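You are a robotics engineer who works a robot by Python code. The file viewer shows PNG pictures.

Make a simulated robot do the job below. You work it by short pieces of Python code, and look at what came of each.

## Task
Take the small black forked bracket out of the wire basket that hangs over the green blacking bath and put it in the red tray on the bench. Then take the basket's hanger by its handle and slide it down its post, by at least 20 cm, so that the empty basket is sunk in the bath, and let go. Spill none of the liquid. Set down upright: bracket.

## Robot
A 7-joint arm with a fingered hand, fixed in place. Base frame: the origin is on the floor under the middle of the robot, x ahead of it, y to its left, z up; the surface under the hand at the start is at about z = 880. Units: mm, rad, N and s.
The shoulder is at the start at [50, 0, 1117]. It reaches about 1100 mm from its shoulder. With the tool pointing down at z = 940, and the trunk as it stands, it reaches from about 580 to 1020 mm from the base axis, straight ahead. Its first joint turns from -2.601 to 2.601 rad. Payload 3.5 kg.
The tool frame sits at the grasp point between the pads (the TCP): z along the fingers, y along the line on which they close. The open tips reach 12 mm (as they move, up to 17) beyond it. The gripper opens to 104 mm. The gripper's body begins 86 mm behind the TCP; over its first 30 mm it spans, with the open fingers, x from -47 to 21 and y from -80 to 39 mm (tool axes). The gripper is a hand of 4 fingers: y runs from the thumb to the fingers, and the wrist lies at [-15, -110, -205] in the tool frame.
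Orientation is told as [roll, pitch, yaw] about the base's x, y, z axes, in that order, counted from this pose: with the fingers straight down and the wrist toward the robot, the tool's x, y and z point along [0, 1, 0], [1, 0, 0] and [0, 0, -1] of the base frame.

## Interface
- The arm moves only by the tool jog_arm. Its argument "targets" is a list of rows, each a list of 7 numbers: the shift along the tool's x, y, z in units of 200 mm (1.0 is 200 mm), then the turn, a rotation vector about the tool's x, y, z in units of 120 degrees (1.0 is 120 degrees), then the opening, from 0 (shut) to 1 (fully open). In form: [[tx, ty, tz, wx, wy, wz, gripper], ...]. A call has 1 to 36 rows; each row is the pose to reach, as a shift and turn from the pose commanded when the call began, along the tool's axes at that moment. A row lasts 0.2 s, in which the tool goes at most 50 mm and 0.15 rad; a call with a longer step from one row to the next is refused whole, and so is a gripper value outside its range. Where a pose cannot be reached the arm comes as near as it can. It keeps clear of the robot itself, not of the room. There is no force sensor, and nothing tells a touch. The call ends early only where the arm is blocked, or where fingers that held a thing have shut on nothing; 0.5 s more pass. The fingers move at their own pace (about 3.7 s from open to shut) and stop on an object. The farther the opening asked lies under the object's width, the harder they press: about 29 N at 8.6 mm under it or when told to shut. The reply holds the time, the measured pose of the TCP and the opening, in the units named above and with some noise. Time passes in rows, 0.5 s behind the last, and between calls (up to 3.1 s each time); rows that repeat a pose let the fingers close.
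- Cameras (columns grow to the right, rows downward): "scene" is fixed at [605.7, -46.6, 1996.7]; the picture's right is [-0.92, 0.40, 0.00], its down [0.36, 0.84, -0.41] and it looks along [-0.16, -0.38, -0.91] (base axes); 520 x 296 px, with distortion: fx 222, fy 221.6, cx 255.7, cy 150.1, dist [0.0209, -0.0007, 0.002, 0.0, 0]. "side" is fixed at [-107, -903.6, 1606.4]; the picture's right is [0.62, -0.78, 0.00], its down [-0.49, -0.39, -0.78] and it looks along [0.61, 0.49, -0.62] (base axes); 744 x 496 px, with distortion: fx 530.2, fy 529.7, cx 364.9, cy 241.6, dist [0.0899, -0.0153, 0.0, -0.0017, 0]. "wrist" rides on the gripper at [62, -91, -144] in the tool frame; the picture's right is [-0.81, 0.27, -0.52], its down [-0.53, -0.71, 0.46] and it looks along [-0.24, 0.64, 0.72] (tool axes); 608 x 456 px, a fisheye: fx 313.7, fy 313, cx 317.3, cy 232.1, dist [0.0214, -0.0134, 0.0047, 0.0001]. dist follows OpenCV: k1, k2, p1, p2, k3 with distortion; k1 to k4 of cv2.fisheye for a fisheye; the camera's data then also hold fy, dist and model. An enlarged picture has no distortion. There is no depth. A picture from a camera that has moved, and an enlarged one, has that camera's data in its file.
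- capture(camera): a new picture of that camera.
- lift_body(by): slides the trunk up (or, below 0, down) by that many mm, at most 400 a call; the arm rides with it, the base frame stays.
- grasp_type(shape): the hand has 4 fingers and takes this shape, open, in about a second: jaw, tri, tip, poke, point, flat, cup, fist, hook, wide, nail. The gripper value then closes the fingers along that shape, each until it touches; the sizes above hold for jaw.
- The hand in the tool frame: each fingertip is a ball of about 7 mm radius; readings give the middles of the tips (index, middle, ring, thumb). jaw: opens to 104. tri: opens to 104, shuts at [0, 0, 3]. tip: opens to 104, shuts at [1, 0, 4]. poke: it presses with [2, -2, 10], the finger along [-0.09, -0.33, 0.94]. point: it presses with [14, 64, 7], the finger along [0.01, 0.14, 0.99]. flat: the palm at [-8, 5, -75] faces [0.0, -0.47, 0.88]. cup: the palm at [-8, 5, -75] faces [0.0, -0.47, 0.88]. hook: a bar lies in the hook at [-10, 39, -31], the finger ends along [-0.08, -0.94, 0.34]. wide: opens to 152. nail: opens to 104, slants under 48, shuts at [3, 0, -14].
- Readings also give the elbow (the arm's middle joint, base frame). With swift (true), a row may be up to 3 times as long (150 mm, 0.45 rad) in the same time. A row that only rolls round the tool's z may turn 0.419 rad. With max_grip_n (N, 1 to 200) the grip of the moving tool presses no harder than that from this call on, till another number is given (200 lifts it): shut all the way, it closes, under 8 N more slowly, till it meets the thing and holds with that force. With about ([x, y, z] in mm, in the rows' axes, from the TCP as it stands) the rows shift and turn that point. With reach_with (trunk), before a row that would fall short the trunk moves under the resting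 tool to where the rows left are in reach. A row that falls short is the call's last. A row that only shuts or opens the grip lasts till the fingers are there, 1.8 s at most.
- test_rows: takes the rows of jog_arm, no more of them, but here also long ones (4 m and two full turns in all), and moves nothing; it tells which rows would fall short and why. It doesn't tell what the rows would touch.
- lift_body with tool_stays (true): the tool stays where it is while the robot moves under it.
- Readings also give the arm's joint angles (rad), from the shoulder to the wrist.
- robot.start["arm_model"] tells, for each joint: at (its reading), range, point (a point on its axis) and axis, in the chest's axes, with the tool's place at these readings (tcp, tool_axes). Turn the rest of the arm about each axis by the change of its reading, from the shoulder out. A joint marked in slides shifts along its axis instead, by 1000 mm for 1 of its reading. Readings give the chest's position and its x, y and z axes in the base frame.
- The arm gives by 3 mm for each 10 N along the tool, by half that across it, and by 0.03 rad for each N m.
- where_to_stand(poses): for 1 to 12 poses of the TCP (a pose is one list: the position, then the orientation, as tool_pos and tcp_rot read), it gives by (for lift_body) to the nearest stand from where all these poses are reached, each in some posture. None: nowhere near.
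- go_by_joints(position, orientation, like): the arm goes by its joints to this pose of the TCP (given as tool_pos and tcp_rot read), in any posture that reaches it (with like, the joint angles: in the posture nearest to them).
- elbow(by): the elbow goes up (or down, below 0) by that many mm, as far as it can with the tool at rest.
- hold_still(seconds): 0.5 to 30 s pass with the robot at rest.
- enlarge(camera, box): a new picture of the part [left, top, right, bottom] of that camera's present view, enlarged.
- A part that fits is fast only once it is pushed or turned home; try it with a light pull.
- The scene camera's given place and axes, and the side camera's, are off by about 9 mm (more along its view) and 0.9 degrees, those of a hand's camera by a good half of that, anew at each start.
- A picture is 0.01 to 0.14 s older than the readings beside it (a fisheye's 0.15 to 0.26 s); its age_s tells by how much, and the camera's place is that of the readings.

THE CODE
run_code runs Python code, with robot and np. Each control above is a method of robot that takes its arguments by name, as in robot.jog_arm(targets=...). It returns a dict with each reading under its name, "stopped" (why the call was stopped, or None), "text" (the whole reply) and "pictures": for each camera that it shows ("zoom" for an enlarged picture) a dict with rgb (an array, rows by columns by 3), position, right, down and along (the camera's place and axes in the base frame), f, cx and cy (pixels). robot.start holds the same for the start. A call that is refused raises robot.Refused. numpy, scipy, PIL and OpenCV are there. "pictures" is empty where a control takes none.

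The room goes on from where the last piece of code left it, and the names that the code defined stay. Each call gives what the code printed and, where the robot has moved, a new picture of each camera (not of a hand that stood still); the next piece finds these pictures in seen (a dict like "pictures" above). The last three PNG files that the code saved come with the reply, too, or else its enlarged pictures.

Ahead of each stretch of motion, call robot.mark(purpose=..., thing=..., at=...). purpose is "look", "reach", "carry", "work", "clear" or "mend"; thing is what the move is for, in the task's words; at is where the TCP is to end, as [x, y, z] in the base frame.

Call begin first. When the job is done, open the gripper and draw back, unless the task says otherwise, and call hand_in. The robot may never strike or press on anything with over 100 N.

Request:
begin()

```text
The code runs in /workdir/runs/start0.
clock: 0.0
tool_pos: [719.9, -316.1, 1254.2]
tcp_rot: [0.0, 0.0, 0.001]
gripper_width: 103.5
shape: jaw
fingertips: [[5.9, 57.8, 2.6], [-11.1, 59.3, 3.9], [-28.5, 58.6, -0.3], [0.5, -59.8, 1.9]]
joint angles: [0.534, 2.054, 0.194, 0.14, 0.312, -1.484, -0.469]
elbow: [534.9, -285.2, 1410.6]
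trunk travel left (down, up): [-602.0, 108.0]
chest position: [-0.4, 0.6, 1115.9]
chest axes: [[1.0, 0.0, 0.0003], [0.0, 1.0, 0.0001], [-0.0003, -0.0001, 1.0]]
at 0 s; pictures: scene, wrist, side
```

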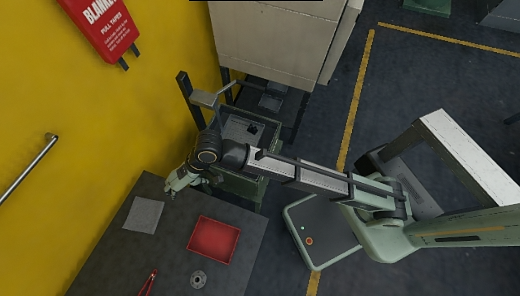

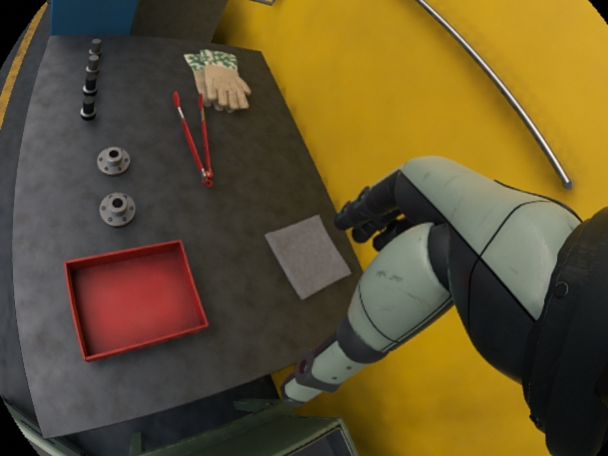

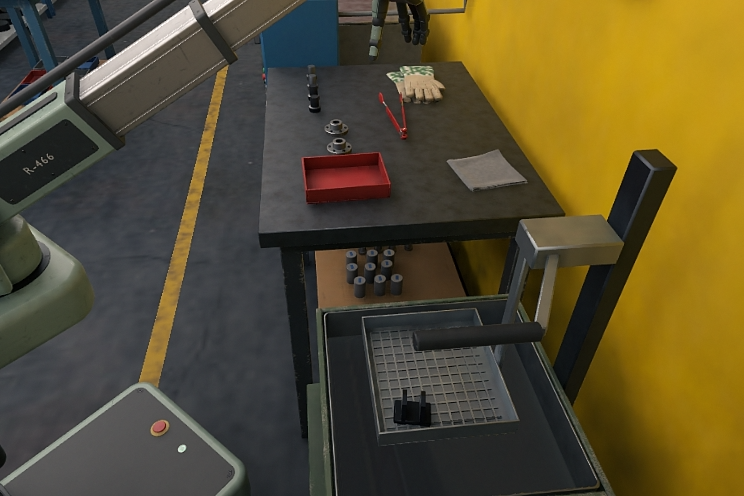

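```python
print(robot.start.keys())
print(robot.start["arm_model"])
for k,v in robot.start["pictures"].items():
    print(k,{a:b for a,b in v.items() if a!='rgb'})
r1=robot.enlarge(camera="side",box=[350,350,480,460])
r2=robot.enlarge(camera="scene",box=[200,90,300,170])
r3=robot.enlarge(camera="side",box=[330,140,720,480])
print(r1['text'])
for r in (r1,r2,r3):
    print({a:(b if a!='rgb' else b.shape) for a,b in r['pictures']['zoom'].items()})
```

```text
dict_keys(['stopped', 'text', 'clock', 'tool_pos', 'tcp_rot', 'gripper_width', 'shape', 'fingertips', 'joint angles', 'elbow', 'trunk travel left (down, up)', 'chest position', 'chest axes', 'pictures', 'arm_model'])
{'at': [0.53477, 2.05495, 0.19356, 0.14032, 0.31276, -1.48423, -0.46984], 'range': [[-2.56563, 2.56563], [0.66323, 2.40855], [0.0, 0.24435], [0.0, 0.24435], [-2.86234, 2.86234], [-2.00713, 2.00713], [-3.00197, 3.00197]], 'point': [[50.3, 0.1, -129.4], [50.3, 0.1, 0.6], [411.0, -213.5, 221.0], [533.1, -285.8, 295.6], [533.1, -285.8, 295.6], [609.3, -330.9, 342.1], [648.4, -330.9, 290.2]], 'axis': [[-0.0003, -0.0001, -1.0], [-0.5096, -0.8604, 0.0002], [0.7616, -0.451, 0.4653], [0.7616, -0.451, 0.4653], [0.7616, -0.451, 0.4653], [-0.3617, -0.8917, -0.2722], [0.6015, -0.0002, -0.7989]], 'slides': [False, False, True, True, False, False, False], 'tcp': [719.7, -315.9, 136.9], 'tool_axes': [[0.0, 1.0, -0.0002], [1.0, 0.0, -0.0004], [-0.0004, -0.0002, -1.0]]}
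scene {'position': array([ 605.7,  -46.6, 1996.7]), 'right': array([-0.9187,  0.395 ,  0.    ]), 'down': array([ 0.3599,  0.8371, -0.412 ]), 'along': array([-0.1627, -0.3785, -0.9112]), 'f': 222.0, 'cx': 255.7, 'cy': 150.1, 'fy': 221.6, 'dist': array([ 0.0209, -0.0007,  0.002 ,  0.    ,  0.    ]), 'model': 'radial', 'age_s': 0.055}
wrist {'position': array([ 627.9, -253.6, 1395.8]), 'right': array([ 0.2743, -0.8108,  0.5169]), 'down': array([-0.7134, -0.532 , -0.4559]), 'along': array([ 0.6448, -0.2437, -0.7245]), 'f': 313.7, 'cx': 317.3, 'cy': 232.1, 'fy': 313.0, 'dist': array([ 0.0214, -0.0134,  0.0047,  0.0001]), 'model': 'fisheye', 'age_s': 0.17}
side {'position': array([-107. , -903.6, 1606.4]), 'right': array([ 0.6238, -0.7816,  0.    ]), 'down': array([-0.4866, -0.3883, -0.7826]), 'along': array([ 0.6117,  0.4881, -0.6226]), 'f': 530.2, 'cx': 364.9, 'cy': 241.6, 'fy': 529.7, 'dist': array([ 0.0899, -0.0153,  0.    , -0.0017,  0.    ]), 'model': 'radial', 'age_s': 0.052}
4.65 times; it has an f, cx and cy of its own
{'position': array([-107. , -903.6, 1606.4]), 'right': array([ 0.6238, -0.7816,  0.    ]), 'down': array([-0.4866, -0.3883, -0.7826]), 'along': array([ 0.6117,  0.4881, -0.6226]), 'f': 2463.2, 'cx': 140.6, 'cy': -500.8, 'age_s': 0.052, 'rgb': (500, 744, 3)}
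{'position': array([ 605.7,  -46.6, 1996.7]), 'right': array([-0.9187,  0.395 ,  0.    ]), 'down': array([ 0.3599,  0.8371, -0.412 ]), 'along': array([-0.1627, -0.3785, -0.9112]), 'f': 818.4, 'cx': 280.8, 'cy': 221.9, 'age_s': 0.055, 'rgb': (295, 520, 3)}
{'position': array([-107. , -903.6, 1606.4]), 'right': array([ 0.6238, -0.7816,  0.    ]), 'down': array([-0.4866, -0.3883, -0.7826]), 'along': array([ 0.6117,  0.4881, -0.6226]), 'f': 789.9, 'cx': 188.9, 'cy': 150.9, 'age_s': 0.052, 'rgb': (500, 744, 3)}
at 0 s; pictures: 002_zoom.png, 003_zoom.png, 004_zoom.png
```

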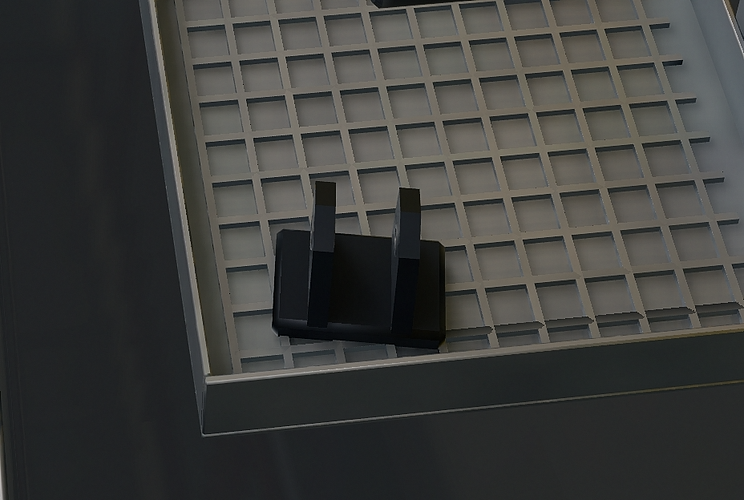

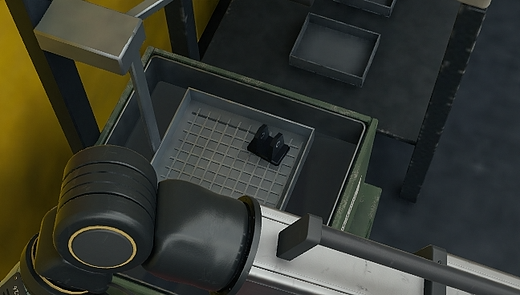

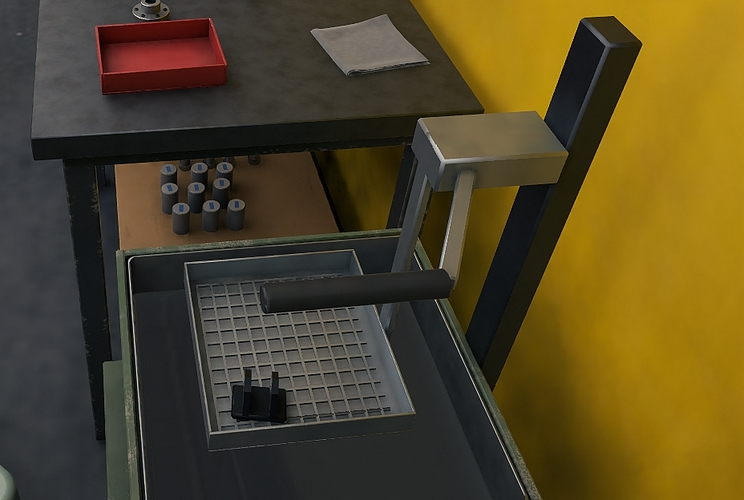

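```python
import cv2
from PIL import Image, ImageDraw
def ray(p,uv):
    uv=np.array(uv,float)
    fx=p['f'];fy=p.get('fy',fx)
    K=np.array([[fx,0,p['cx']],[0,fy,p['cy']],[0,0,1]])
    m=p.get('model')
    if m=='fisheye':
        n=cv2.fisheye.undistortPoints(uv.reshape(1,1,2),K,np.array(p['dist'],float)).ravel()
    elif m=='radial':
        n=cv2.undistortPoints(uv.reshape(1,1,2),K,np.array(p['dist'],float)).ravel()
    else:
        n=np.array([(uv[0]-p['cx'])/fx,(uv[1]-p['cy'])/fy])
    d=n[0]*np.array(p['right'])+n[1]*np.array(p['down'])+np.array(p['along'])
    return np.array(p['position'],float),d/np.linalg.norm(d)
def proj(p,X):
    X=np.atleast_2d(np.array(X,float))
    R=np.array([p['right'],p['down'],p['along']])
    c=(X-p['position'])@np.linalg.inv(R)
    fx=p['f'];fy=p.get('fy',fx)
    K=np.array([[fx,0,p['cx']],[0,fy,p['cy']],[0,0,1]])
    m=p.get('model')
    if m=='fisheye':
        uv=cv2.fisheye.projectPoints(c.reshape(-1,1,3),np.zeros(3),np.zeros(3),K,np.array(p['dist'],float))[0]
    elif m=='radial':
        uv=cv2.projectPoints(c,np.zeros(3),np.zeros(3),K,np.array(p['dist'],float))[0]
    else:
        uv=cv2.projectPoints(c,np.zeros(3),np.zeros(3),K,np.zeros(5))[0]
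    return uv.reshape(-1,2)
def tri(*obs):
    A=np.zeros((3,3));b=np.zeros(3);rs=[]
    for p,uv in obs:
        o,d=ray(p,uv);M=np.eye(3)-np.outer(d,d);A+=M;b+=M@o;rs.append((o,M))
    X=np.linalg.solve(A,b)
    return X,[round(float(np.linalg.norm(M@(X-o))),1) for o,M in rs]
def onz(p,uv,z):
    o,d=ray(p,uv);return o+d*(z-o[2])/d[2]
def show(p,name,scale=2,gain=1.0,gamma=1.0,grid=50,pts=None):
    im=np.clip(((p['rgb']/255.)**gamma)*gain*255,0,255).astype(np.uint8)
    im=Image.fromarray(im).resize((int(im.shape[1]*scale),int(im.shape[0]*scale)),Image.BICUBIC)
    d=ImageDraw.Draw(im)
    if grid:
        for x in range(0,p['rgb'].shape[1],grid):
            d.line([((x+.5)*scale,0),((x+.5)*scale,8)],fill=(0,255,255));d.text(((x+.5)*scale+2,8),str(x),fill=(0,255,255))
        for y in range(0,p['rgb'].shape[0],grid):
            d.line([(0,(y+.5)*scale),(8,(y+.5)*scale)],fill=(0,255,255));d.text((10,(y+.5)*scale-4),str(y),fill=(0,255,255))
    if pts is not None:
        for u,v in proj(p,pts):
            u=(u+.5)*scale;v=(v+.5)*scale
            d.ellipse([u-2,v-2,u+2,v+2],outline=(255,0,255))
    im.save(name)
np.set_printoptions(precision=3,suppress=True)
S0=robot.start['pictures']
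zs1=r1['pictures']['zoom'];zc1=r2['pictures']['zoom'];zs2=r3['pictures']['zoom']
zc2=robot.enlarge(camera="scene",box=[215,105,275,155])['pictures']['zoom']
zc3=robot.enlarge(camera="scene",box=[170,62,280,122])['pictures']['zoom']
zc4=robot.enlarge(camera="scene",box=[170,205,270,275])['pictures']['zoom']
show(zc2,'a.png',2.5,gamma=0.6);show(zc3,'b.png',2.5,gamma=0.7);show(zc4,'c.png',2.5,gamma=0.8)
```

```text
at 0 s; pictures: a.png, b.png, c.png
```

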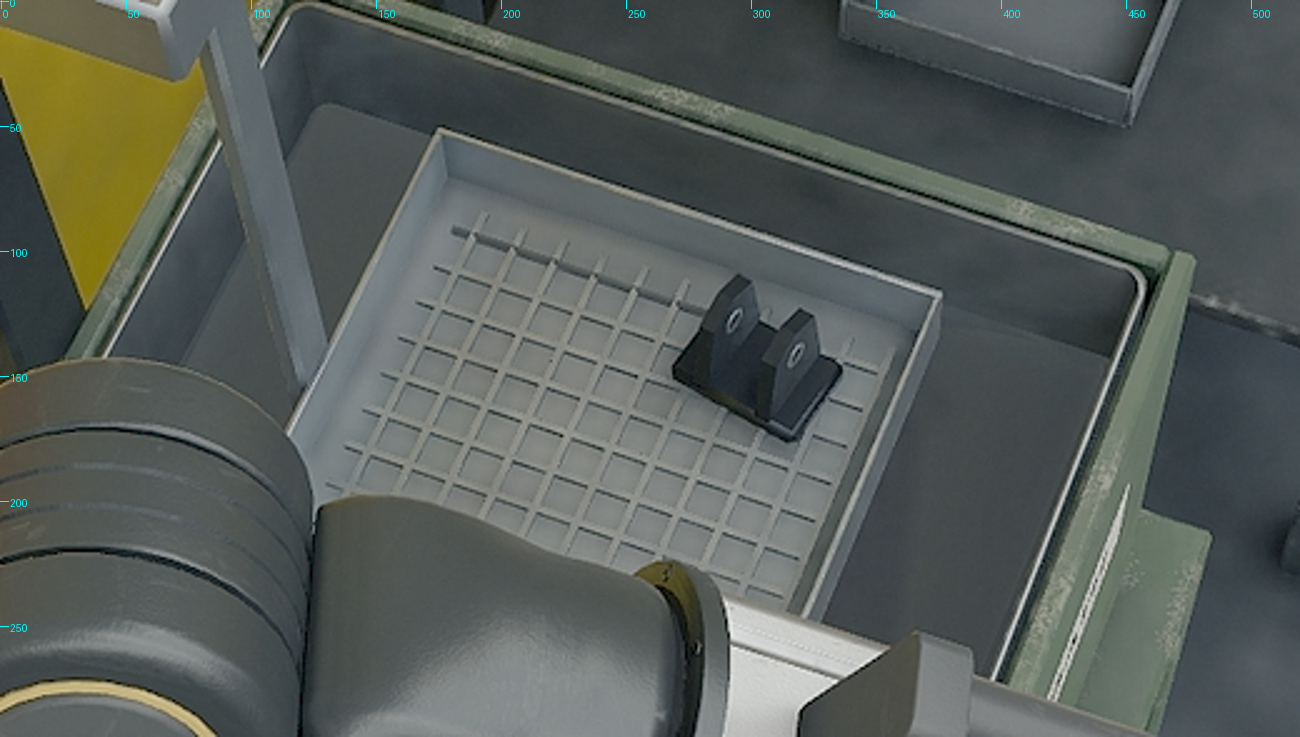

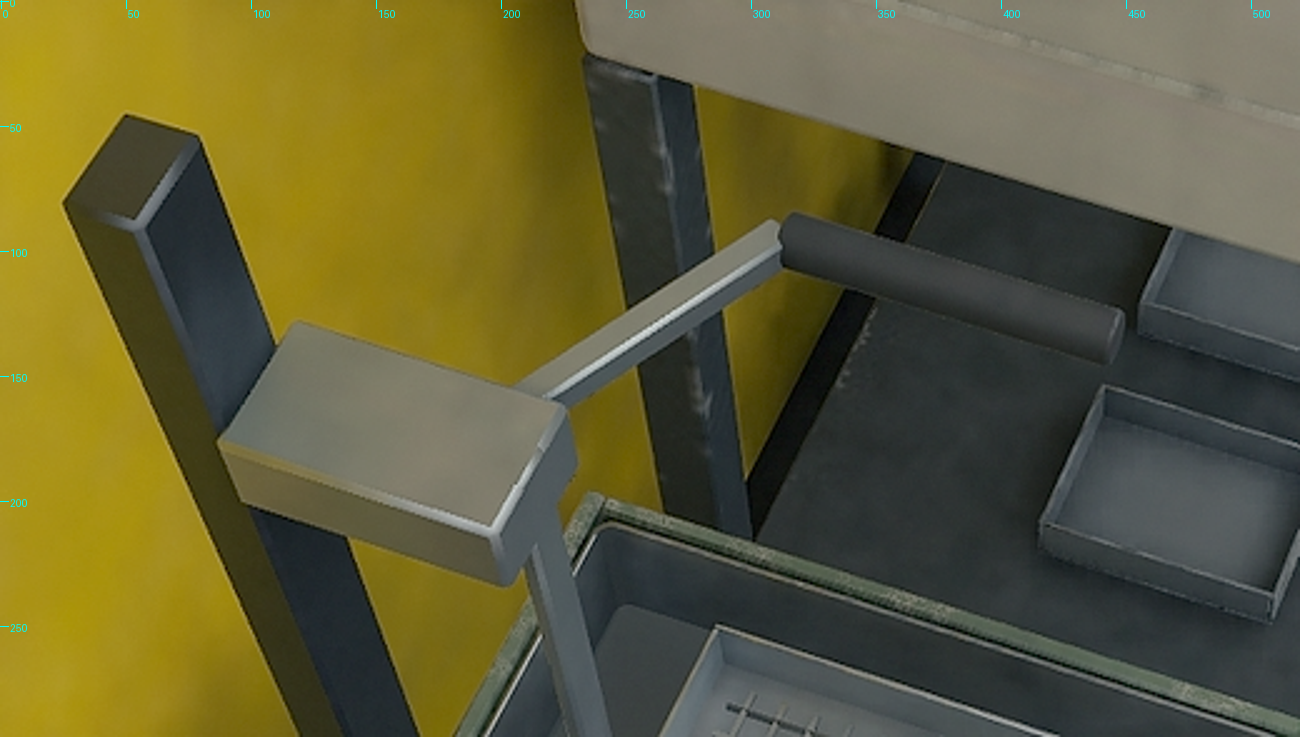

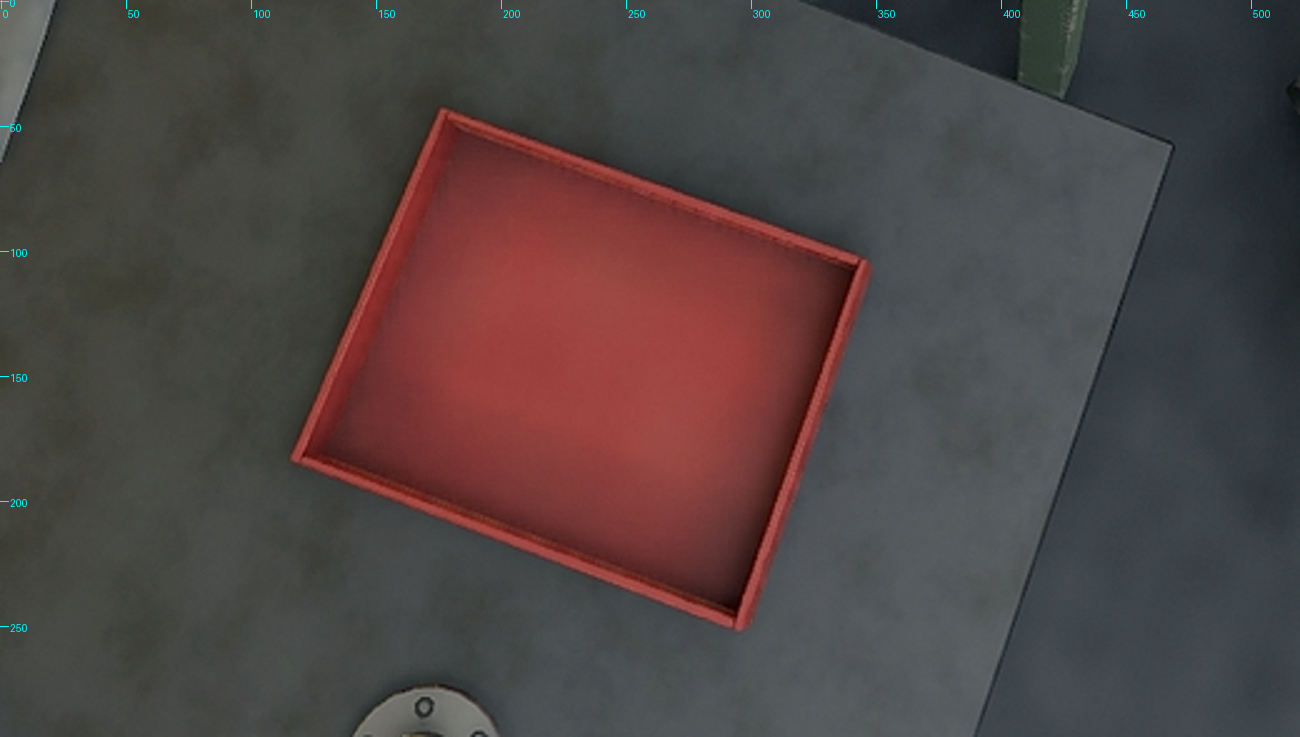

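```python
zs3=robot.enlarge(camera="side",box=[400,140,690,360])['pictures']['zoom']
zs4=robot.enlarge(camera="side",box=[250,120,420,250])['pictures']['zoom']
show(zs1,'a.png',2,gamma=0.5);show(zs3,'b.png',2,gamma=0.7);show(zs4,'c.png',2,gamma=0.8)
```

```text
at 0 s; pictures: a.png, b.png, c.png
```

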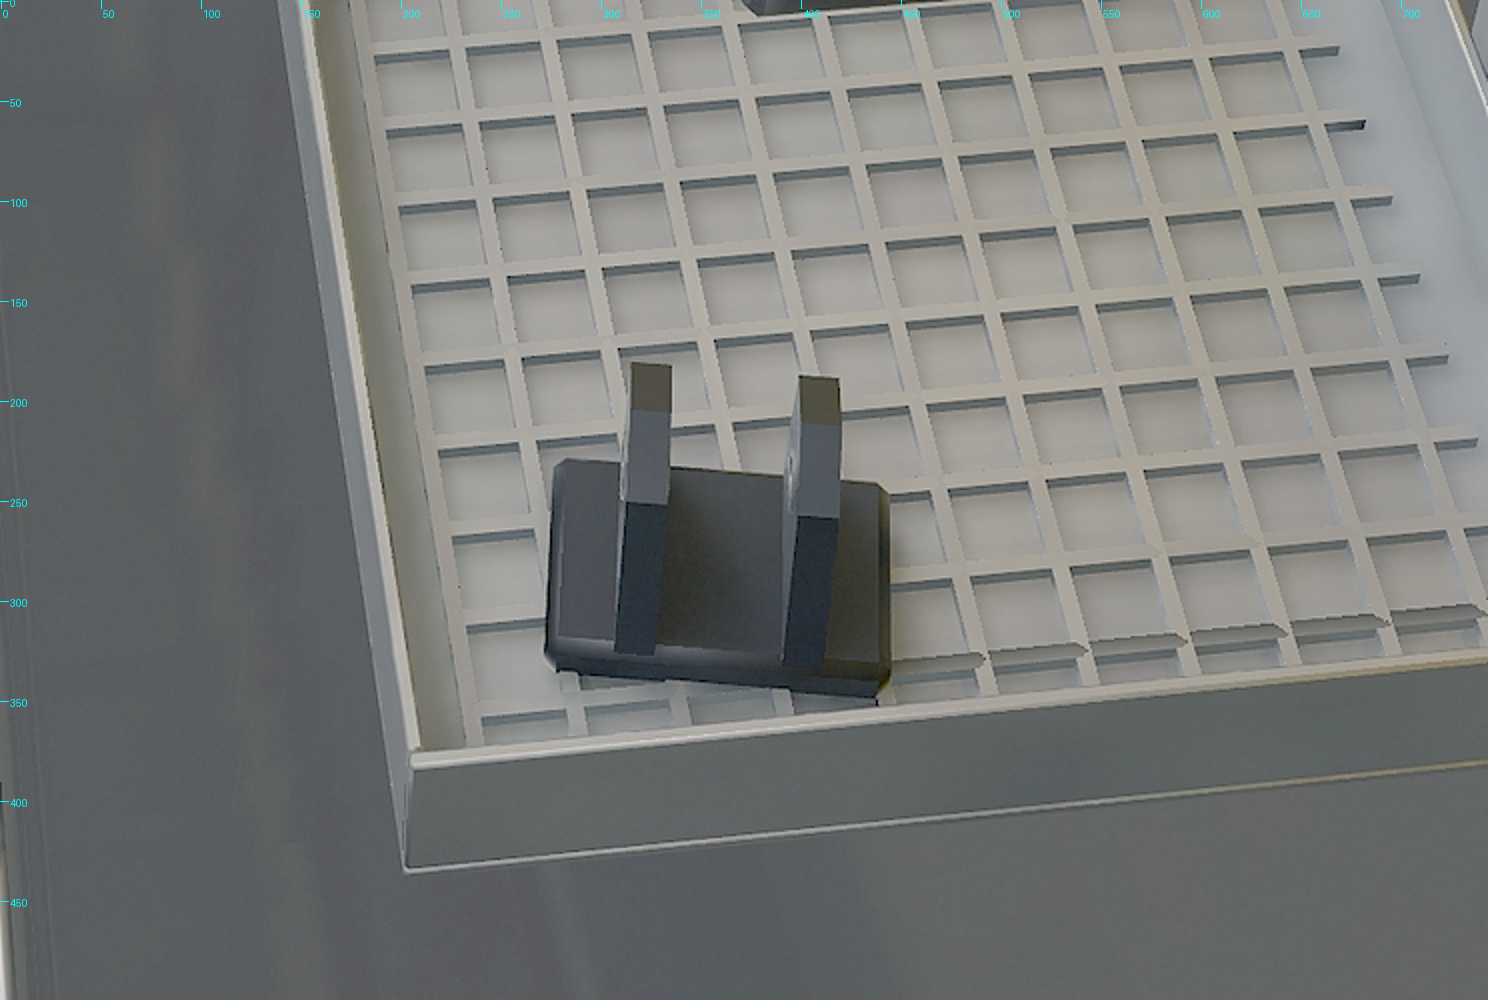

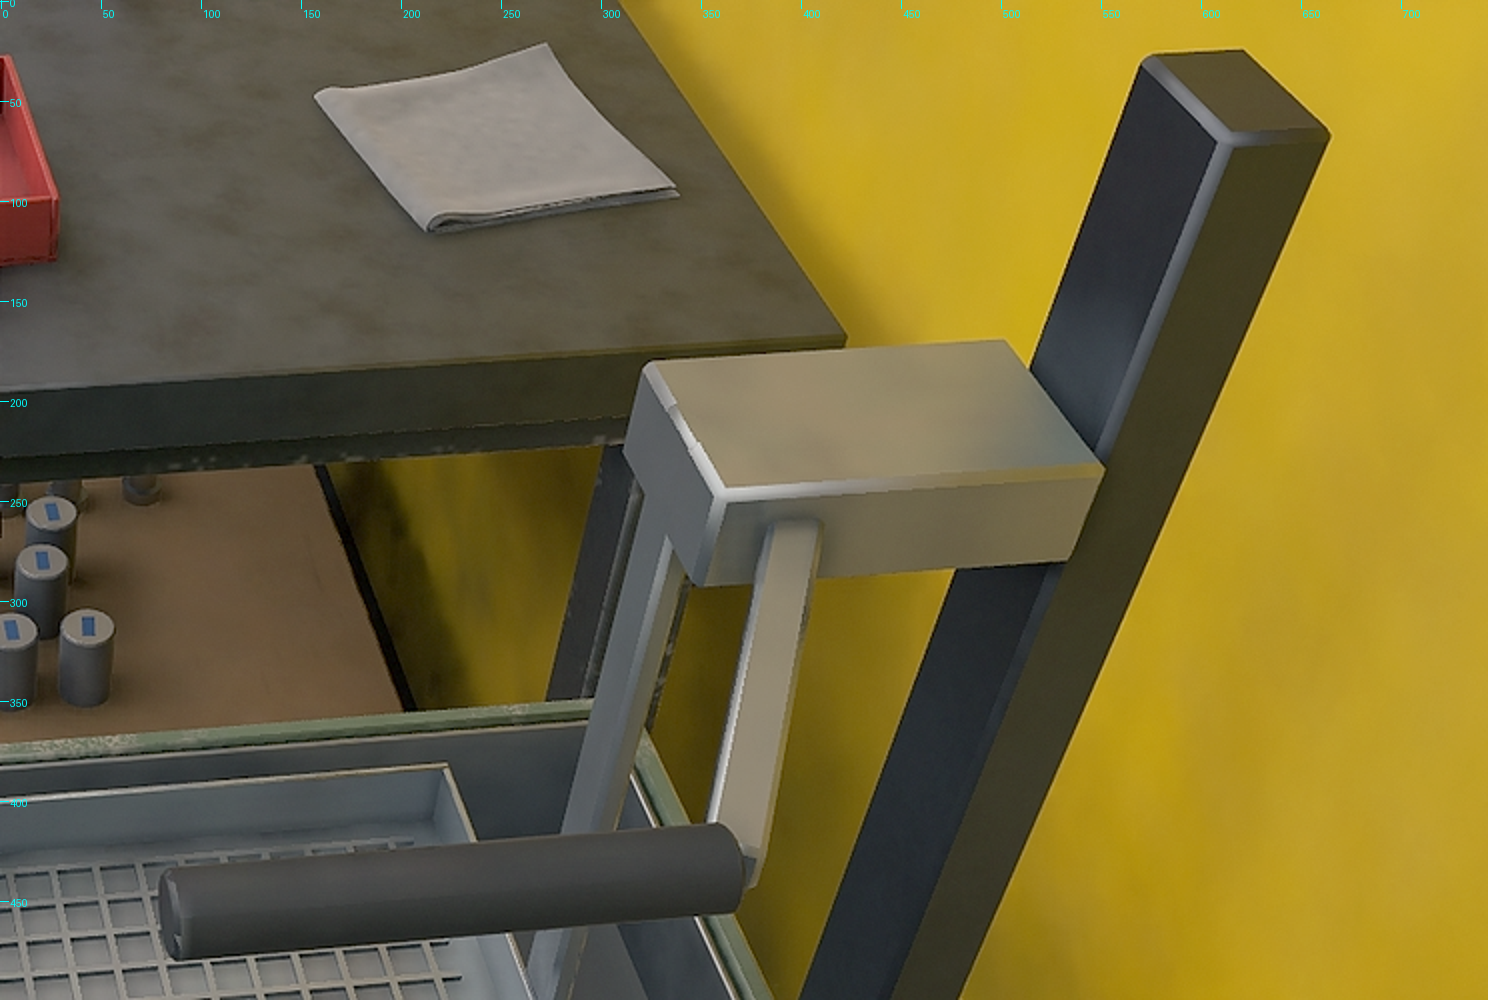

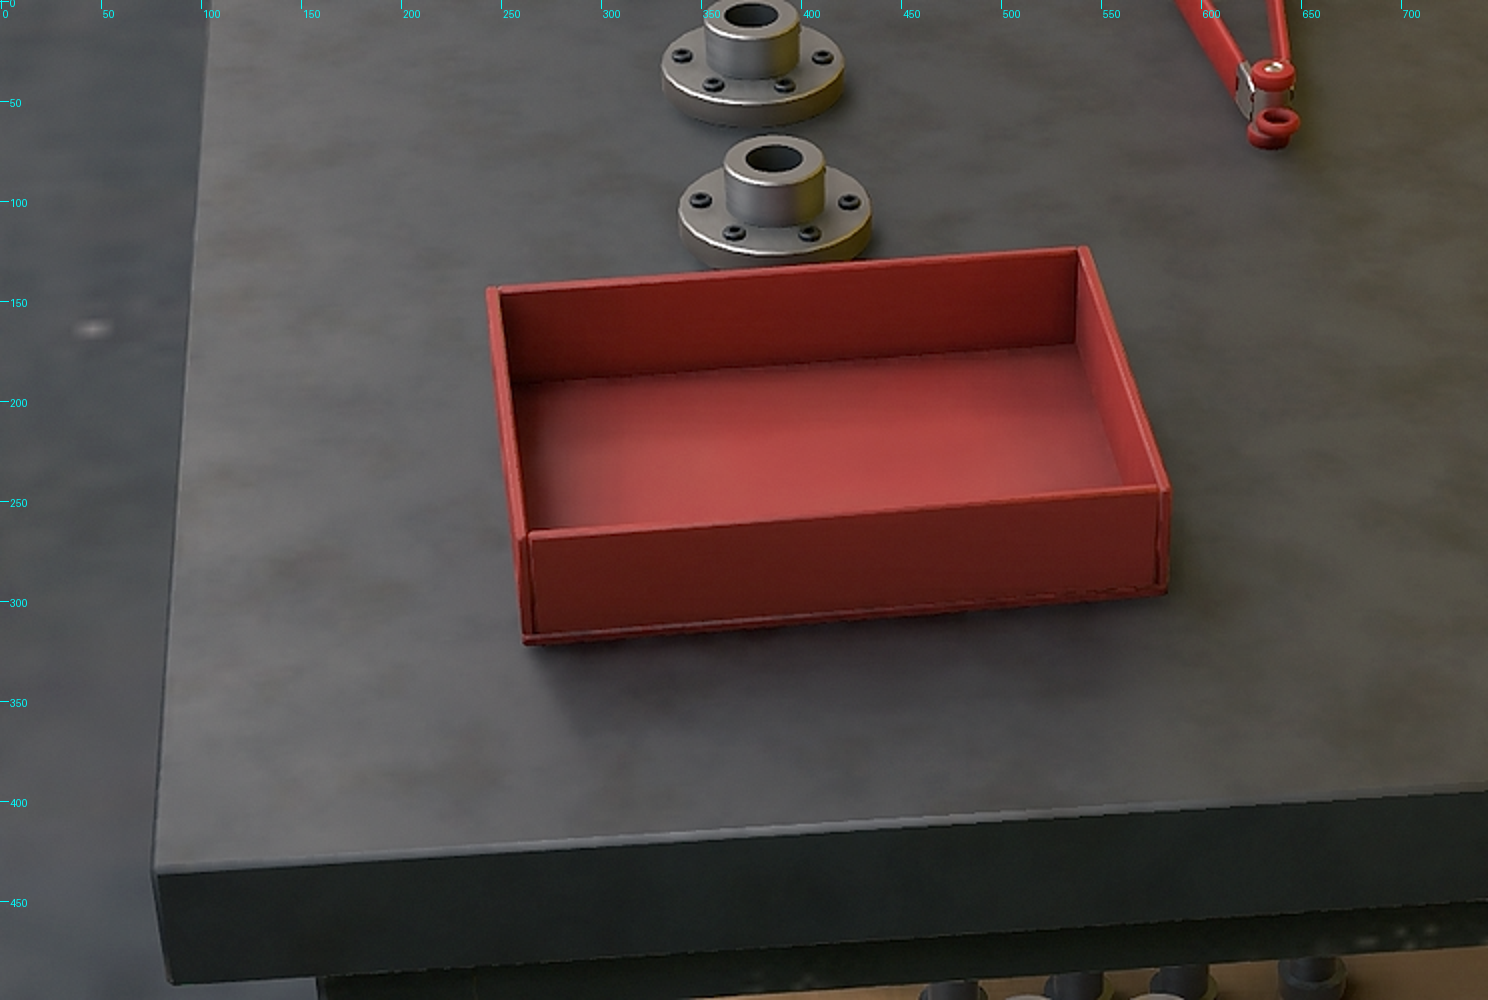

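```python
def s(uv,k): return (np.array(uv,float)+.5)/k-.5
W0=S0['wrist']
OBS={
'trayFL':[(zs4,s((487,288),2)),(zc4,s((745,631),2.5)),(W0,(65,262))],
'trayFR':[(zs4,s((1087,246),2)),(zc4,s((291,461),2.5)),(W0,(182,240))],
'trayNR':[(zs4,s((1170,487),2)),(zc4,s((441,108),2.5)),(W0,(208,326))],
'trayNL':[(zs4,s((520,540),2)),(zc4,s((870,262),2.5)),(W0,(85,361))],
'tabNL':[(zs4,s((153,872),2)),(zc4,s((1174,145),2.5)),(W0,(43,437))],
'carFL':[(zs3,s((648,362),2)),(zc3,s((497,533),2.5))],
'carFR':[(zs3,s((1005,340),2)),(zc3,s((218,441),2.5))],
'carNR':[(zs3,s((1104,466),2)),(zc3,s((297,320),2.5))],
'carNL':[(zs3,s((720,495),2)),(zc3,s((566,404),2.5))],
'postFL':[(zs3,s((1143,58),2)),(zc3,s((140,228),2.5))],
'postFR':[(zs3,s((1243,50),2)),(zc3,s((63,203),2.5))],
'postNR':[(zs3,s((1331,133),2)),(zc3,s((126,114),2.5))],
'postNL':[(zs3,s((1225,140),2)),(zc3,s((199,135),2.5))],
'hFree':[(zs3,s((172,913),2)),(zc3,s((1115,336),2.5))],
'hRoot':[(zs3,s((730,868),2)),(zc3,s((787,238),2.5))],
'basNL':[(zs1,s((412,762),2)),(zc2,s((941,293),2.5))],
'basNR':[(zs2,(415,414)),(zc2,s((440,128),2.5))],
'earL':[(zs1,s((651,387),2)),(zc2,s((802,320),2.5))],
'earR':[(zs1,s((819,400),2)),(zc2,s((737,285),2.5))],
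'baseFL':[(zs1,s((556,462),2)),(zc2,s((793,437),2.5))],
'baseFR':[(zs1,s((886,485),2)),(zc2,s((673,370),2.5))],
'bathNLtop':[(zs2,(118,252))],
}
P={}
for k,o in OBS.items():
    if len(o)>1:
        X,e=tri(*o);P[k]=X;print(k,X.round(1),e, tri(*o[:2])[0].round(1) if len(o)>2 else '')
```

```text
trayFL [726.1 -49.3 929.8] [12.8, 7.4, 16.7] [726.5 -40.3 933.6]
trayFR [ 872.1 -183.2  931.2] [9.9, 11.1, 16.6] [ 877.5 -172.9  930.2]
trayNR [ 770.4 -291.1  932.5] [8.1, 11.9, 12.8] [ 777.7 -283.1  927.9]
trayNL [ 625.9 -158.6  930.2] [11.3, 8.5, 13.5] [ 628.2 -149.8  929.5]
tabNL [ 482.8 -149.9  886.7] [14.1, 6.8, 9.9] [ 482.1 -144.4  888.2]
carFL [ 546.3 -686.7 1137.7] [5.6, 5.6] 
carFR [ 635.  -773.7 1136.3] [5.6, 5.6] 
carNR [ 588.4 -821.6 1134.9] [5.2, 5.2] 
carNL [ 499.8 -735.  1136.1] [7.0, 7.0] 
postFL [ 631.5 -784.5 1247.3] [3.6, 3.6] 
postFR [ 654.4 -806.8 1247.8] [3.3, 3.3] 
postNR [ 621.9 -840.8 1246.3] [3.3, 3.3] 
postNL [ 599.3 -818.5 1246.7] [4.2, 4.2] 
hFree [ 271.8 -691.8 1117. ] [10.3, 10.3] 
hRoot [ 380.6 -798.1 1113.7] [8.1, 8.1] 
basNL [ 279.1 -639.8  859.9] [13.0, 13.0] 
basNR [ 438.1 -795.7  854.4] [11.4, 11.4] 
earL [ 344.8 -636.8  888.8] [9.6, 9.6] 
earR [ 361.6 -661.1  888.2] [10.1, 10.1] 
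baseFL [ 355.3 -614.6  836.7] [12.5, 12.5] 
baseFR [ 388.8 -663.3  835.3] [11.3, 11.3]
at 0 s; pictures: none, as the robot has not moved
```

```python
from scipy.spatial.transform import Rotation as Rot
R0=np.array([[0,1,0],[1,0,0],[0,0,-1.]]).T
def Rof(rpy): return Rot.from_euler('xyz',rpy).as_matrix()@R0
def rpyof(R): return Rot.from_matrix(R@R0.T).as_euler('xyz')
def tips(r): return np.array(r['tool_pos'])+np.array(r['fingertips'])@Rof(r['tcp_rot']).T
T0=tips(robot.start);print(T0)
zs5=robot.enlarge(camera="side",box=[340,0,464,83])['pictures']['zoom']
zc5=robot.enlarge(camera="scene",box=[145,155,232,205])['pictures']['zoom']
zw5=robot.enlarge(camera="wrist",box=[240,180,460,420])['pictures']['zoom']
show(zs5,'a.png',2,gamma=0.6,pts=T0);show(zc5,'b.png',2.5,gamma=0.6,pts=T0);show(zw5,'c.png',2,gamma=0.6,pts=T0)
```

```text
[[ 777.694 -310.142 1251.6  ]
 [ 779.211 -327.141 1250.3  ]
 [ 778.528 -344.541 1254.5  ]
 [ 660.1   -315.66  1252.3  ]]
at 0 s; pictures: a.png, b.png, c.png
```

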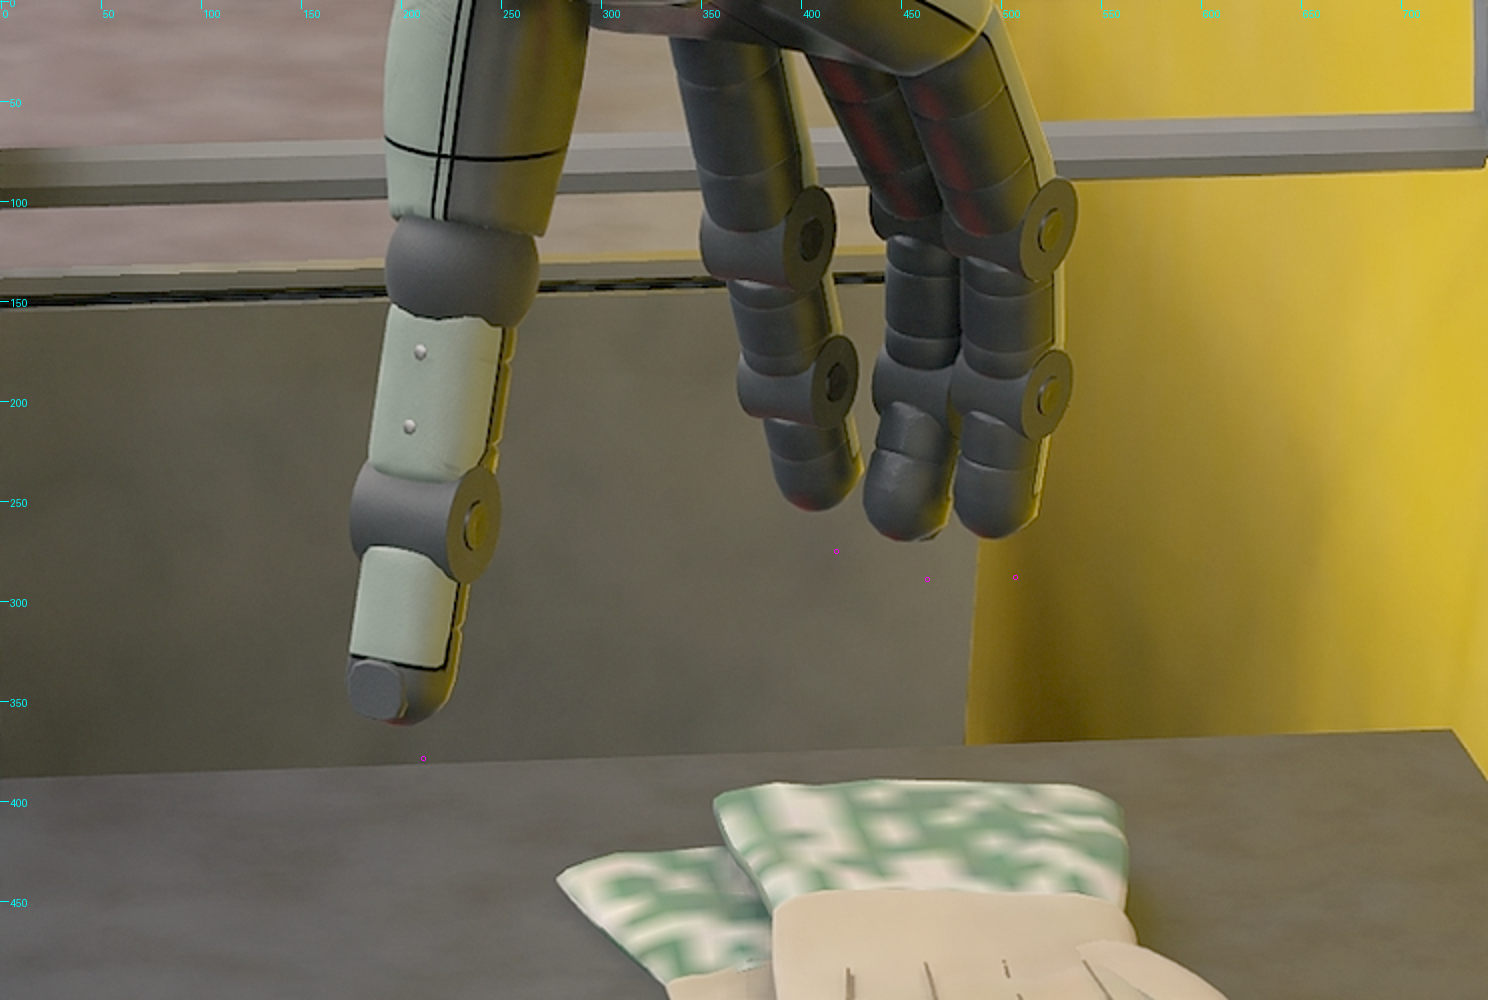

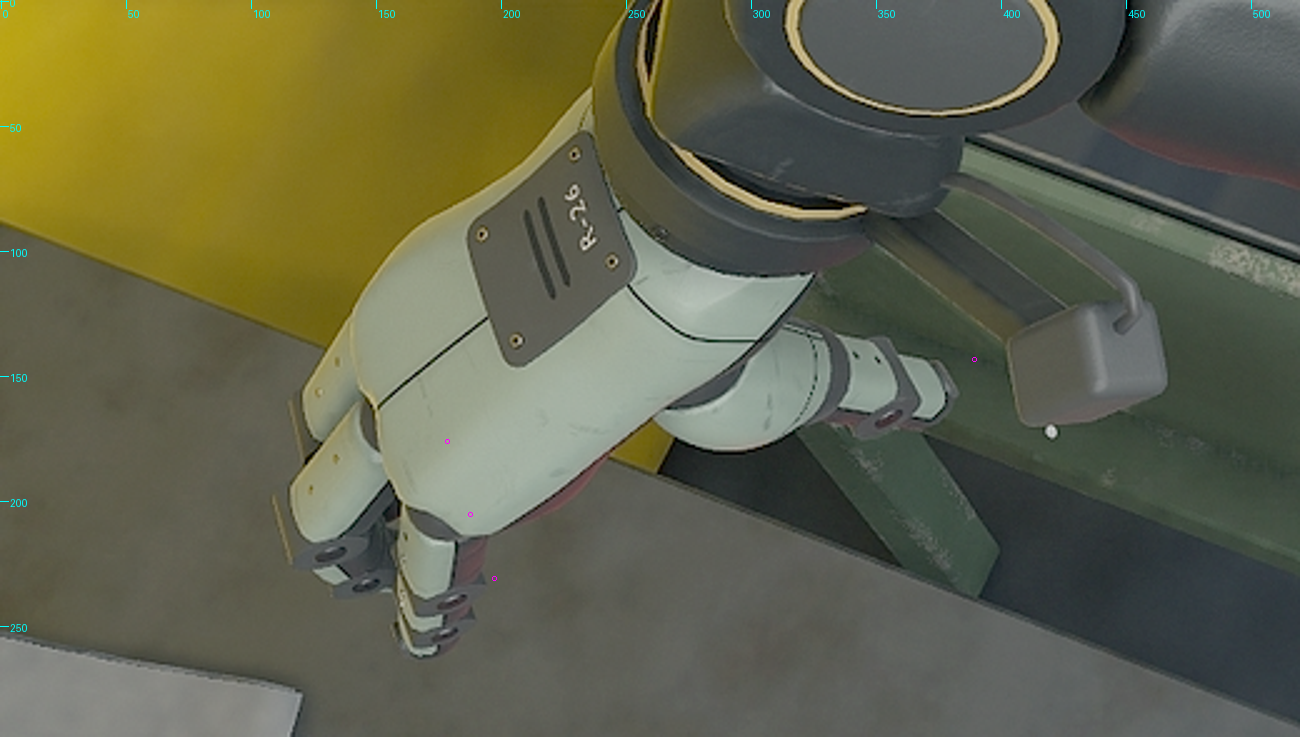

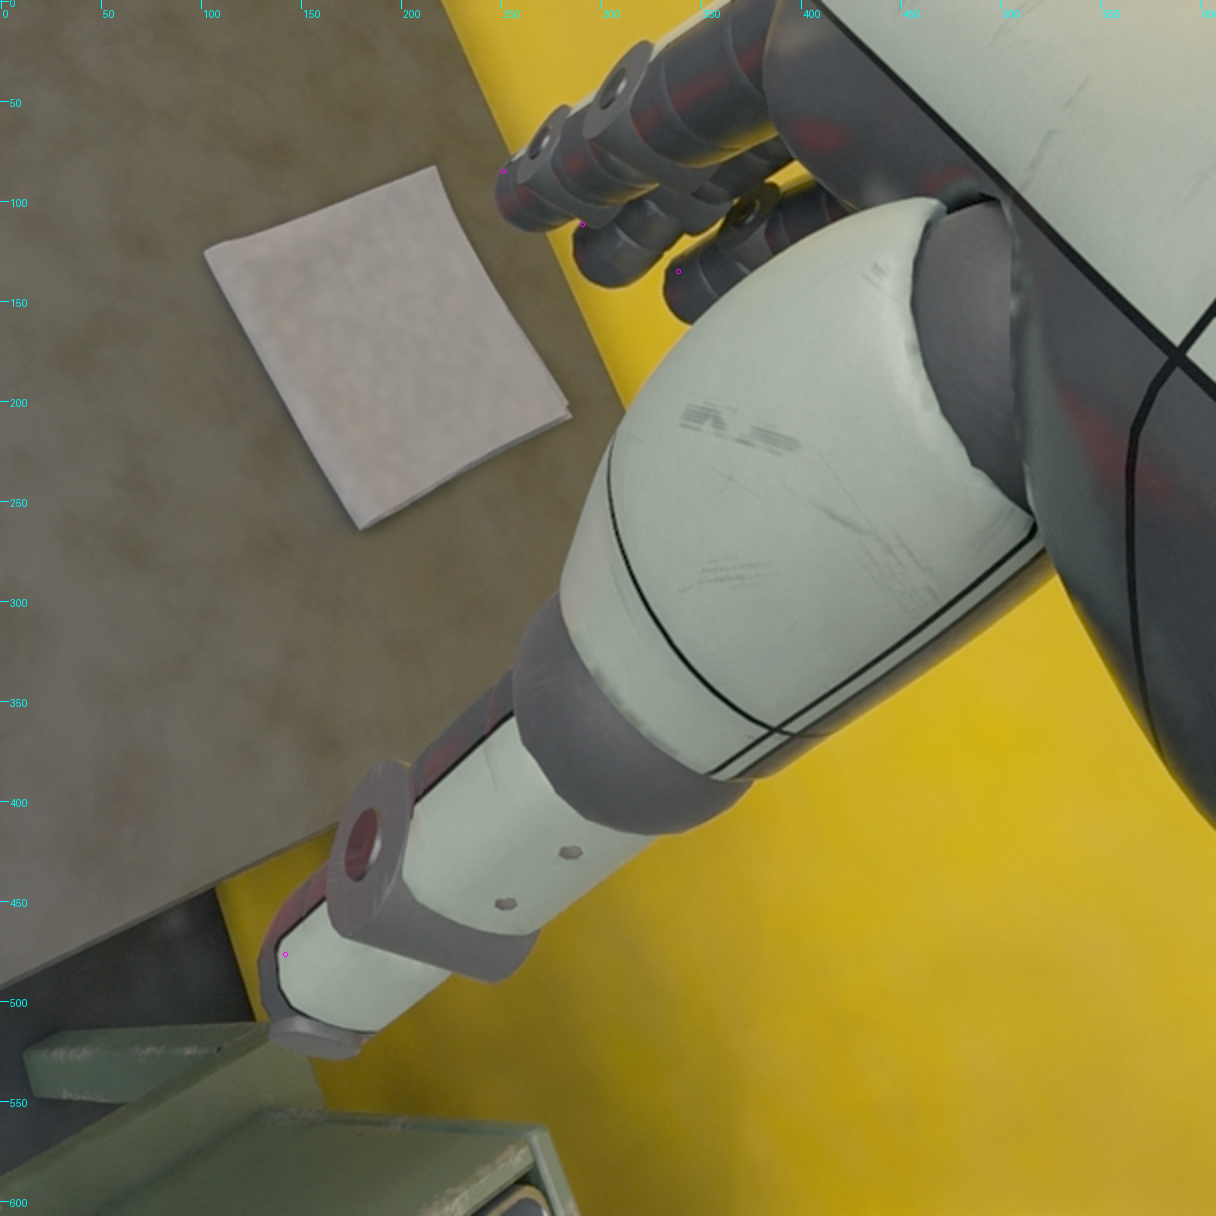

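```python
from scipy.optimize import least_squares
def camname(p):
    if np.linalg.norm(p['position']-S0['scene']['position'])<1: return 'scene'
    if np.linalg.norm(p['position']-S0['side']['position'])<1: return 'side'
    return 'wrist'
CAL={k:np.zeros(6) for k in ('scene','side','wrist')}
def cor(p,cal=None):
    c=(cal or CAL)[camname(p)]
    R=np.array([p['right'],p['down'],p['along']]).T
    U,_,Vt=np.linalg.svd(R);R=U@Vt
    q=dict(p);q['position']=np.array(p['position'])+R@c[:3]
    R2=R@Rot.from_rotvec(c[3:]).as_matrix()
    q['right'],q['down'],q['along']=R2.T
    return q
KN=[(zs5,s((817,470),2),T0[0],1.2),(zs5,s((907,498),2),T0[1],1.2),(zs5,s((996,497),2),T0[2],1.2),(zs5,s((402,676),2),T0[3],1.2),
(zc5,s((925,398),2.5),T0[3],2.5),(zc5,s((428,630),2.5),T0[0],2.5),
(zw5,s((531,196),2),T0[0],1.5),(zw5,s((610,250),2),T0[1],1.5),(zw5,s((700,288),2),T0[2],1.5),(zw5,s((322,975),2),T0[3],2)]
OBS.pop('bathNLtop',None)
OBS['clothNL']=[(zs3,s((428,228),2)),(zw5,s((361,528),2)),(zc5,s((301,692),2.5))]
OBS['clothNR']=[(zs3,s((676,187),2)),(zw5,s((568,404),2))]
OBS['clothFR']=[(zs3,s((547,43),2)),(zw5,s((436,166),2))]
OBS['clothFL']=[(zs3,s((315,95),2)),(zw5,s((205,252),2))]
def nrm(p,uv):
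    q=dict(p);q['right'],q['down'],q['along']=np.eye(3);return ray(q,uv)[1]
def bundle(extra=None,verbose=True):
    global CAL
    names=list(OBS)
    X0=np.array([tri(*[(cor(p),uv) for p,uv in OBS[k]])[0] for k in names])
    def prep(p,uv):
        R=np.array([p['right'],p['down'],p['along']]).T
        U,_,Vt=np.linalg.svd(R)
        return camname(p),np.array(p['position']),U@Vt,nrm(p,uv)
    ob=[(i,)+prep(p,uv) for i,k in enumerate(names) for p,uv in OBS[k]]
    kn=[prep(p,uv)+(X,sg) for p,uv,X,sg in KN]
    ks=('scene','side','wrist')
    def f(x):
        cal={k:x[6*i:6*i+6] for i,k in enumerate(ks)};X=x[18:].reshape(-1,3)
        dR={k:Rot.from_rotvec(cal[k][3:]).as_matrix() for k in ks}
        r=[]
        def res(cn,o,R,n,Y):
            c=dR[cn].T@(R.T@(Y-o)-cal[cn][:3]);return c-n*(n@c)
        for i,cn,o,R,n in ob: r+=list(res(cn,o,R,n,X[i])/1.5)
        for cn,o,R,n,Y,sg in kn: r+=list(res(cn,o,R,n,Y)/sg)
        for k in ks:
            w=0.55 if k=='wrist' else 1
            r+=list(cal[k][:3]/(np.array([6,6,10])*w));r+=list(cal[k][3:]/(0.01*w))
        Pd=dict(zip(names,X))
        for grp in GROUPS:
            z=np.array([Pd[g][2] for g in grp]);r+=list((z-z.mean())/1.0)
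        r.append((Pd['tabNL'][2]-880)/5)
        return np.array(r)
    x0=np.concatenate([CAL[k] for k in ks]+[X0.ravel()])
    sol=least_squares(f,x0,x_scale=np.array(([1]*3+[.001]*3)*3+[1]*X0.size))
    CAL={k:sol.x[6*i:6*i+6] for i,k in enumerate(ks)}
    for k,X in zip(names,sol.x[18:].reshape(-1,3)):
        P[k]=X
        if verbose: print(k,X.round(1),tri(*[(cor(p),uv) for p,uv in OBS[k]])[1])
    print(CAL,sol.cost)
    for p,uv,X,sg in KN:
        o,d=ray(cor(p),uv);e=(X-o)-d*(d@(X-o))
        if verbose: print(camname(p),e.round(1))
GROUPS=[['trayFL','trayFR','trayNL','trayNR'],['carFL','carFR','carNL','carNR'],['basNL','basNR'],['earL','earR'],['baseFL','baseFR']]
bundle()
```

```text
trayFL [721.1 -51.7 922. ] [0.5, 1.2, 1.5]
trayFR [ 867.5 -186.6  922.2] [0.5, 0.3, 0.7]
trayNR [ 765.2 -294.9  922.2] [0.2, 1.1, 1.3]
trayNL [ 619.9 -160.9  921.8] [0.5, 1.1, 1.1]
tabNL [ 475.9 -151.6  879.2] [0.6, 1.6, 1.6]
carFL [ 527.8 -691.  1140.1] [0.5, 0.5]
carFR [ 613.4 -776.7 1140.2] [0.4, 0.4]
carNR [ 566.4 -822.8 1140.2] [0.4, 0.4]
carNL [ 480.9 -737.8 1140. ] [0.5, 0.5]
postFL [ 609.5 -786.7 1249.3] [0.1, 0.1]
postFR [ 631.6 -808.5 1250.2] [0.1, 0.1]
postNR [ 598.8 -841.3 1249.6] [0.4, 0.4]
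postNL [ 577.  -819.5 1249.6] [0.3, 0.3]
hFree [ 257.7 -693.2 1120.6] [0.5, 0.5]
hRoot [ 362.5 -798.  1120.1] [0.1, 0.1]
basNL [ 266.6 -642.7  864.8] [0.8, 0.8]
basNR [ 420.  -797.2  864.8] [0.7, 0.7]
earL [ 331.1 -640.5  893.8] [1.6, 1.6]
earR [ 347.3 -664.6  893.8] [0.9, 0.9]
baseFL [ 341.9 -619.   841.4] [0.9, 0.9]
baseFR [ 374.1 -667.2  841.5] [0.0, 0.0]
clothNL [ 909.8 -434.4  888.9] [0.3, 0.5, 0.2]
clothNR [1035.4 -519.   887.7] [0.3, 0.3]
clothFR [1114.  -397.6  900. ] [0.4, 0.4]
clothFL [ 994.7 -312.7  886.7] [0.0, 0.0]
{'scene': array([ 0.935, -2.569,  7.309,  0.003,  0.014,  0.016]), 'side': array([-3.536,  1.225,  9.737, -0.008,  0.01 , -0.007]), 'wrist': array([-2.53 , -3.179, -6.233,  0.003, -0.011, -0.004])} 16.63681817421819
side [-0.2  0.2 -0.1]
side [-0.1 -0.  -0.2]
side [ 0.1 -0.1 -0.1]
side [-0.3  0.6  0.3]
scene [ 0.8 -0.4  0.2]
scene [-1.3  0.  -0.3]
wrist [ 0.1 -0.   0.1]
wrist [0.3 0.5 0. ]
wrist [-0.6 -0.6 -0.2]
wrist [1.8 0.4 0.2]
at 0 s; pictures: none, as the robot has not moved
```

```python
U=np.array([1,-1,0])/2**.5;V=np.array([1,1,0])/2**.5;Z=np.array([0,0,1.])
def uvz(X): return np.array([X@U,X@V,X[2]]).round(1)
def xyz(u,v,z): return u*U+v*V+z*Z
def onplane(p,uv,n,X0):
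    o,d=ray(p,uv);return o+d*((X0-o)@n)/(d@n)
c1=cor(zs1);c2=cor(zc2)
E=[onz(c1,s(q,2),893.8) for q in [(632,363),(671,365),(670,411),(630,409),(799,375),(839,378),(840,425),(800,422)]]
print(np.array(E));C=np.mean(E,0);a=np.mean(E[4:],0)-np.mean(E[:4],0);print(C,np.linalg.norm(a),np.degrees(np.arctan2(a[1],a[0])))
a/=np.linalg.norm(a);b=np.cross(Z,a)
for e in E: print(((e-C)@a).round(1),((e-C)@b).round(1))
for q in [(630,409),(625,501),(615,652)]:
    X=onplane(c1,s(q,2),a,E[3]);print('ear edge',((X-C)@b).round(1),X[2].round(1))
for q in [(556,462),(886,485),(546,645),(888,670)]:
    X=onz(c1,s(q,2),843);print('base',((X-C)@a).round(1),((X-C)@b).round(1))
print('hole',onplane(c2,s((797,355),2.5),a,E[3]))
print('basket bottom',uvz(onplane(c1,s((405,872),2),V,P['basNL'])))
for q in [(185,263),(354,250),(415,414),(208,434)]: print('basket',uvz(onz(cor(zs2),q,865)))
zs6=robot.enlarge(camera="side",box=[290,270,630,496])['pictures']['zoom']
zc6=robot.enlarge(camera="scene",box=[170,90,310,215])['pictures']['zoom']
show(zs6,'a.png',2,gamma=0.55);show(zc6,'b.png',2.5,gamma=0.6)
```

```text
[[ 334.332 -636.23   893.8  ]
 [ 338.165 -641.624  893.8  ]
 [ 330.514 -646.75   893.8  ]
 [ 326.606 -641.272  893.8  ]
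 [ 350.156 -659.692  893.8  ]
 [ 353.917 -665.313  893.8  ]
 [ 346.193 -670.599  893.8  ]
 [ 342.462 -665.029  893.8  ]]
[ 340.293 -653.314  893.8  ] 28.46275538271238 -56.33471190806021
-17.5 4.5
-10.9 4.7
-10.9 -4.5
-17.6 -4.7
10.8 4.7
17.5 4.7
17.7 -4.7
11.0 -4.7
ear edge -4.7 893.8
ear edge -16.5 884.7
ear edge -30.3 861.5
base -28.6 18.9
base 30.2 19.5
base -28.9 -18.1
base 30.1 -17.6
hole [ 333.103 -636.945  872.437]
basket bottom [ 642.  -266.   831.1]
basket [643.2 -28.3 865. ]
basket [861.7 -28.4 865. ]
basket [ 859.9 -267.   865. ]
basket [ 640.3 -266.5  865. ]
at 0 s; pictures: a.png, b.png
```

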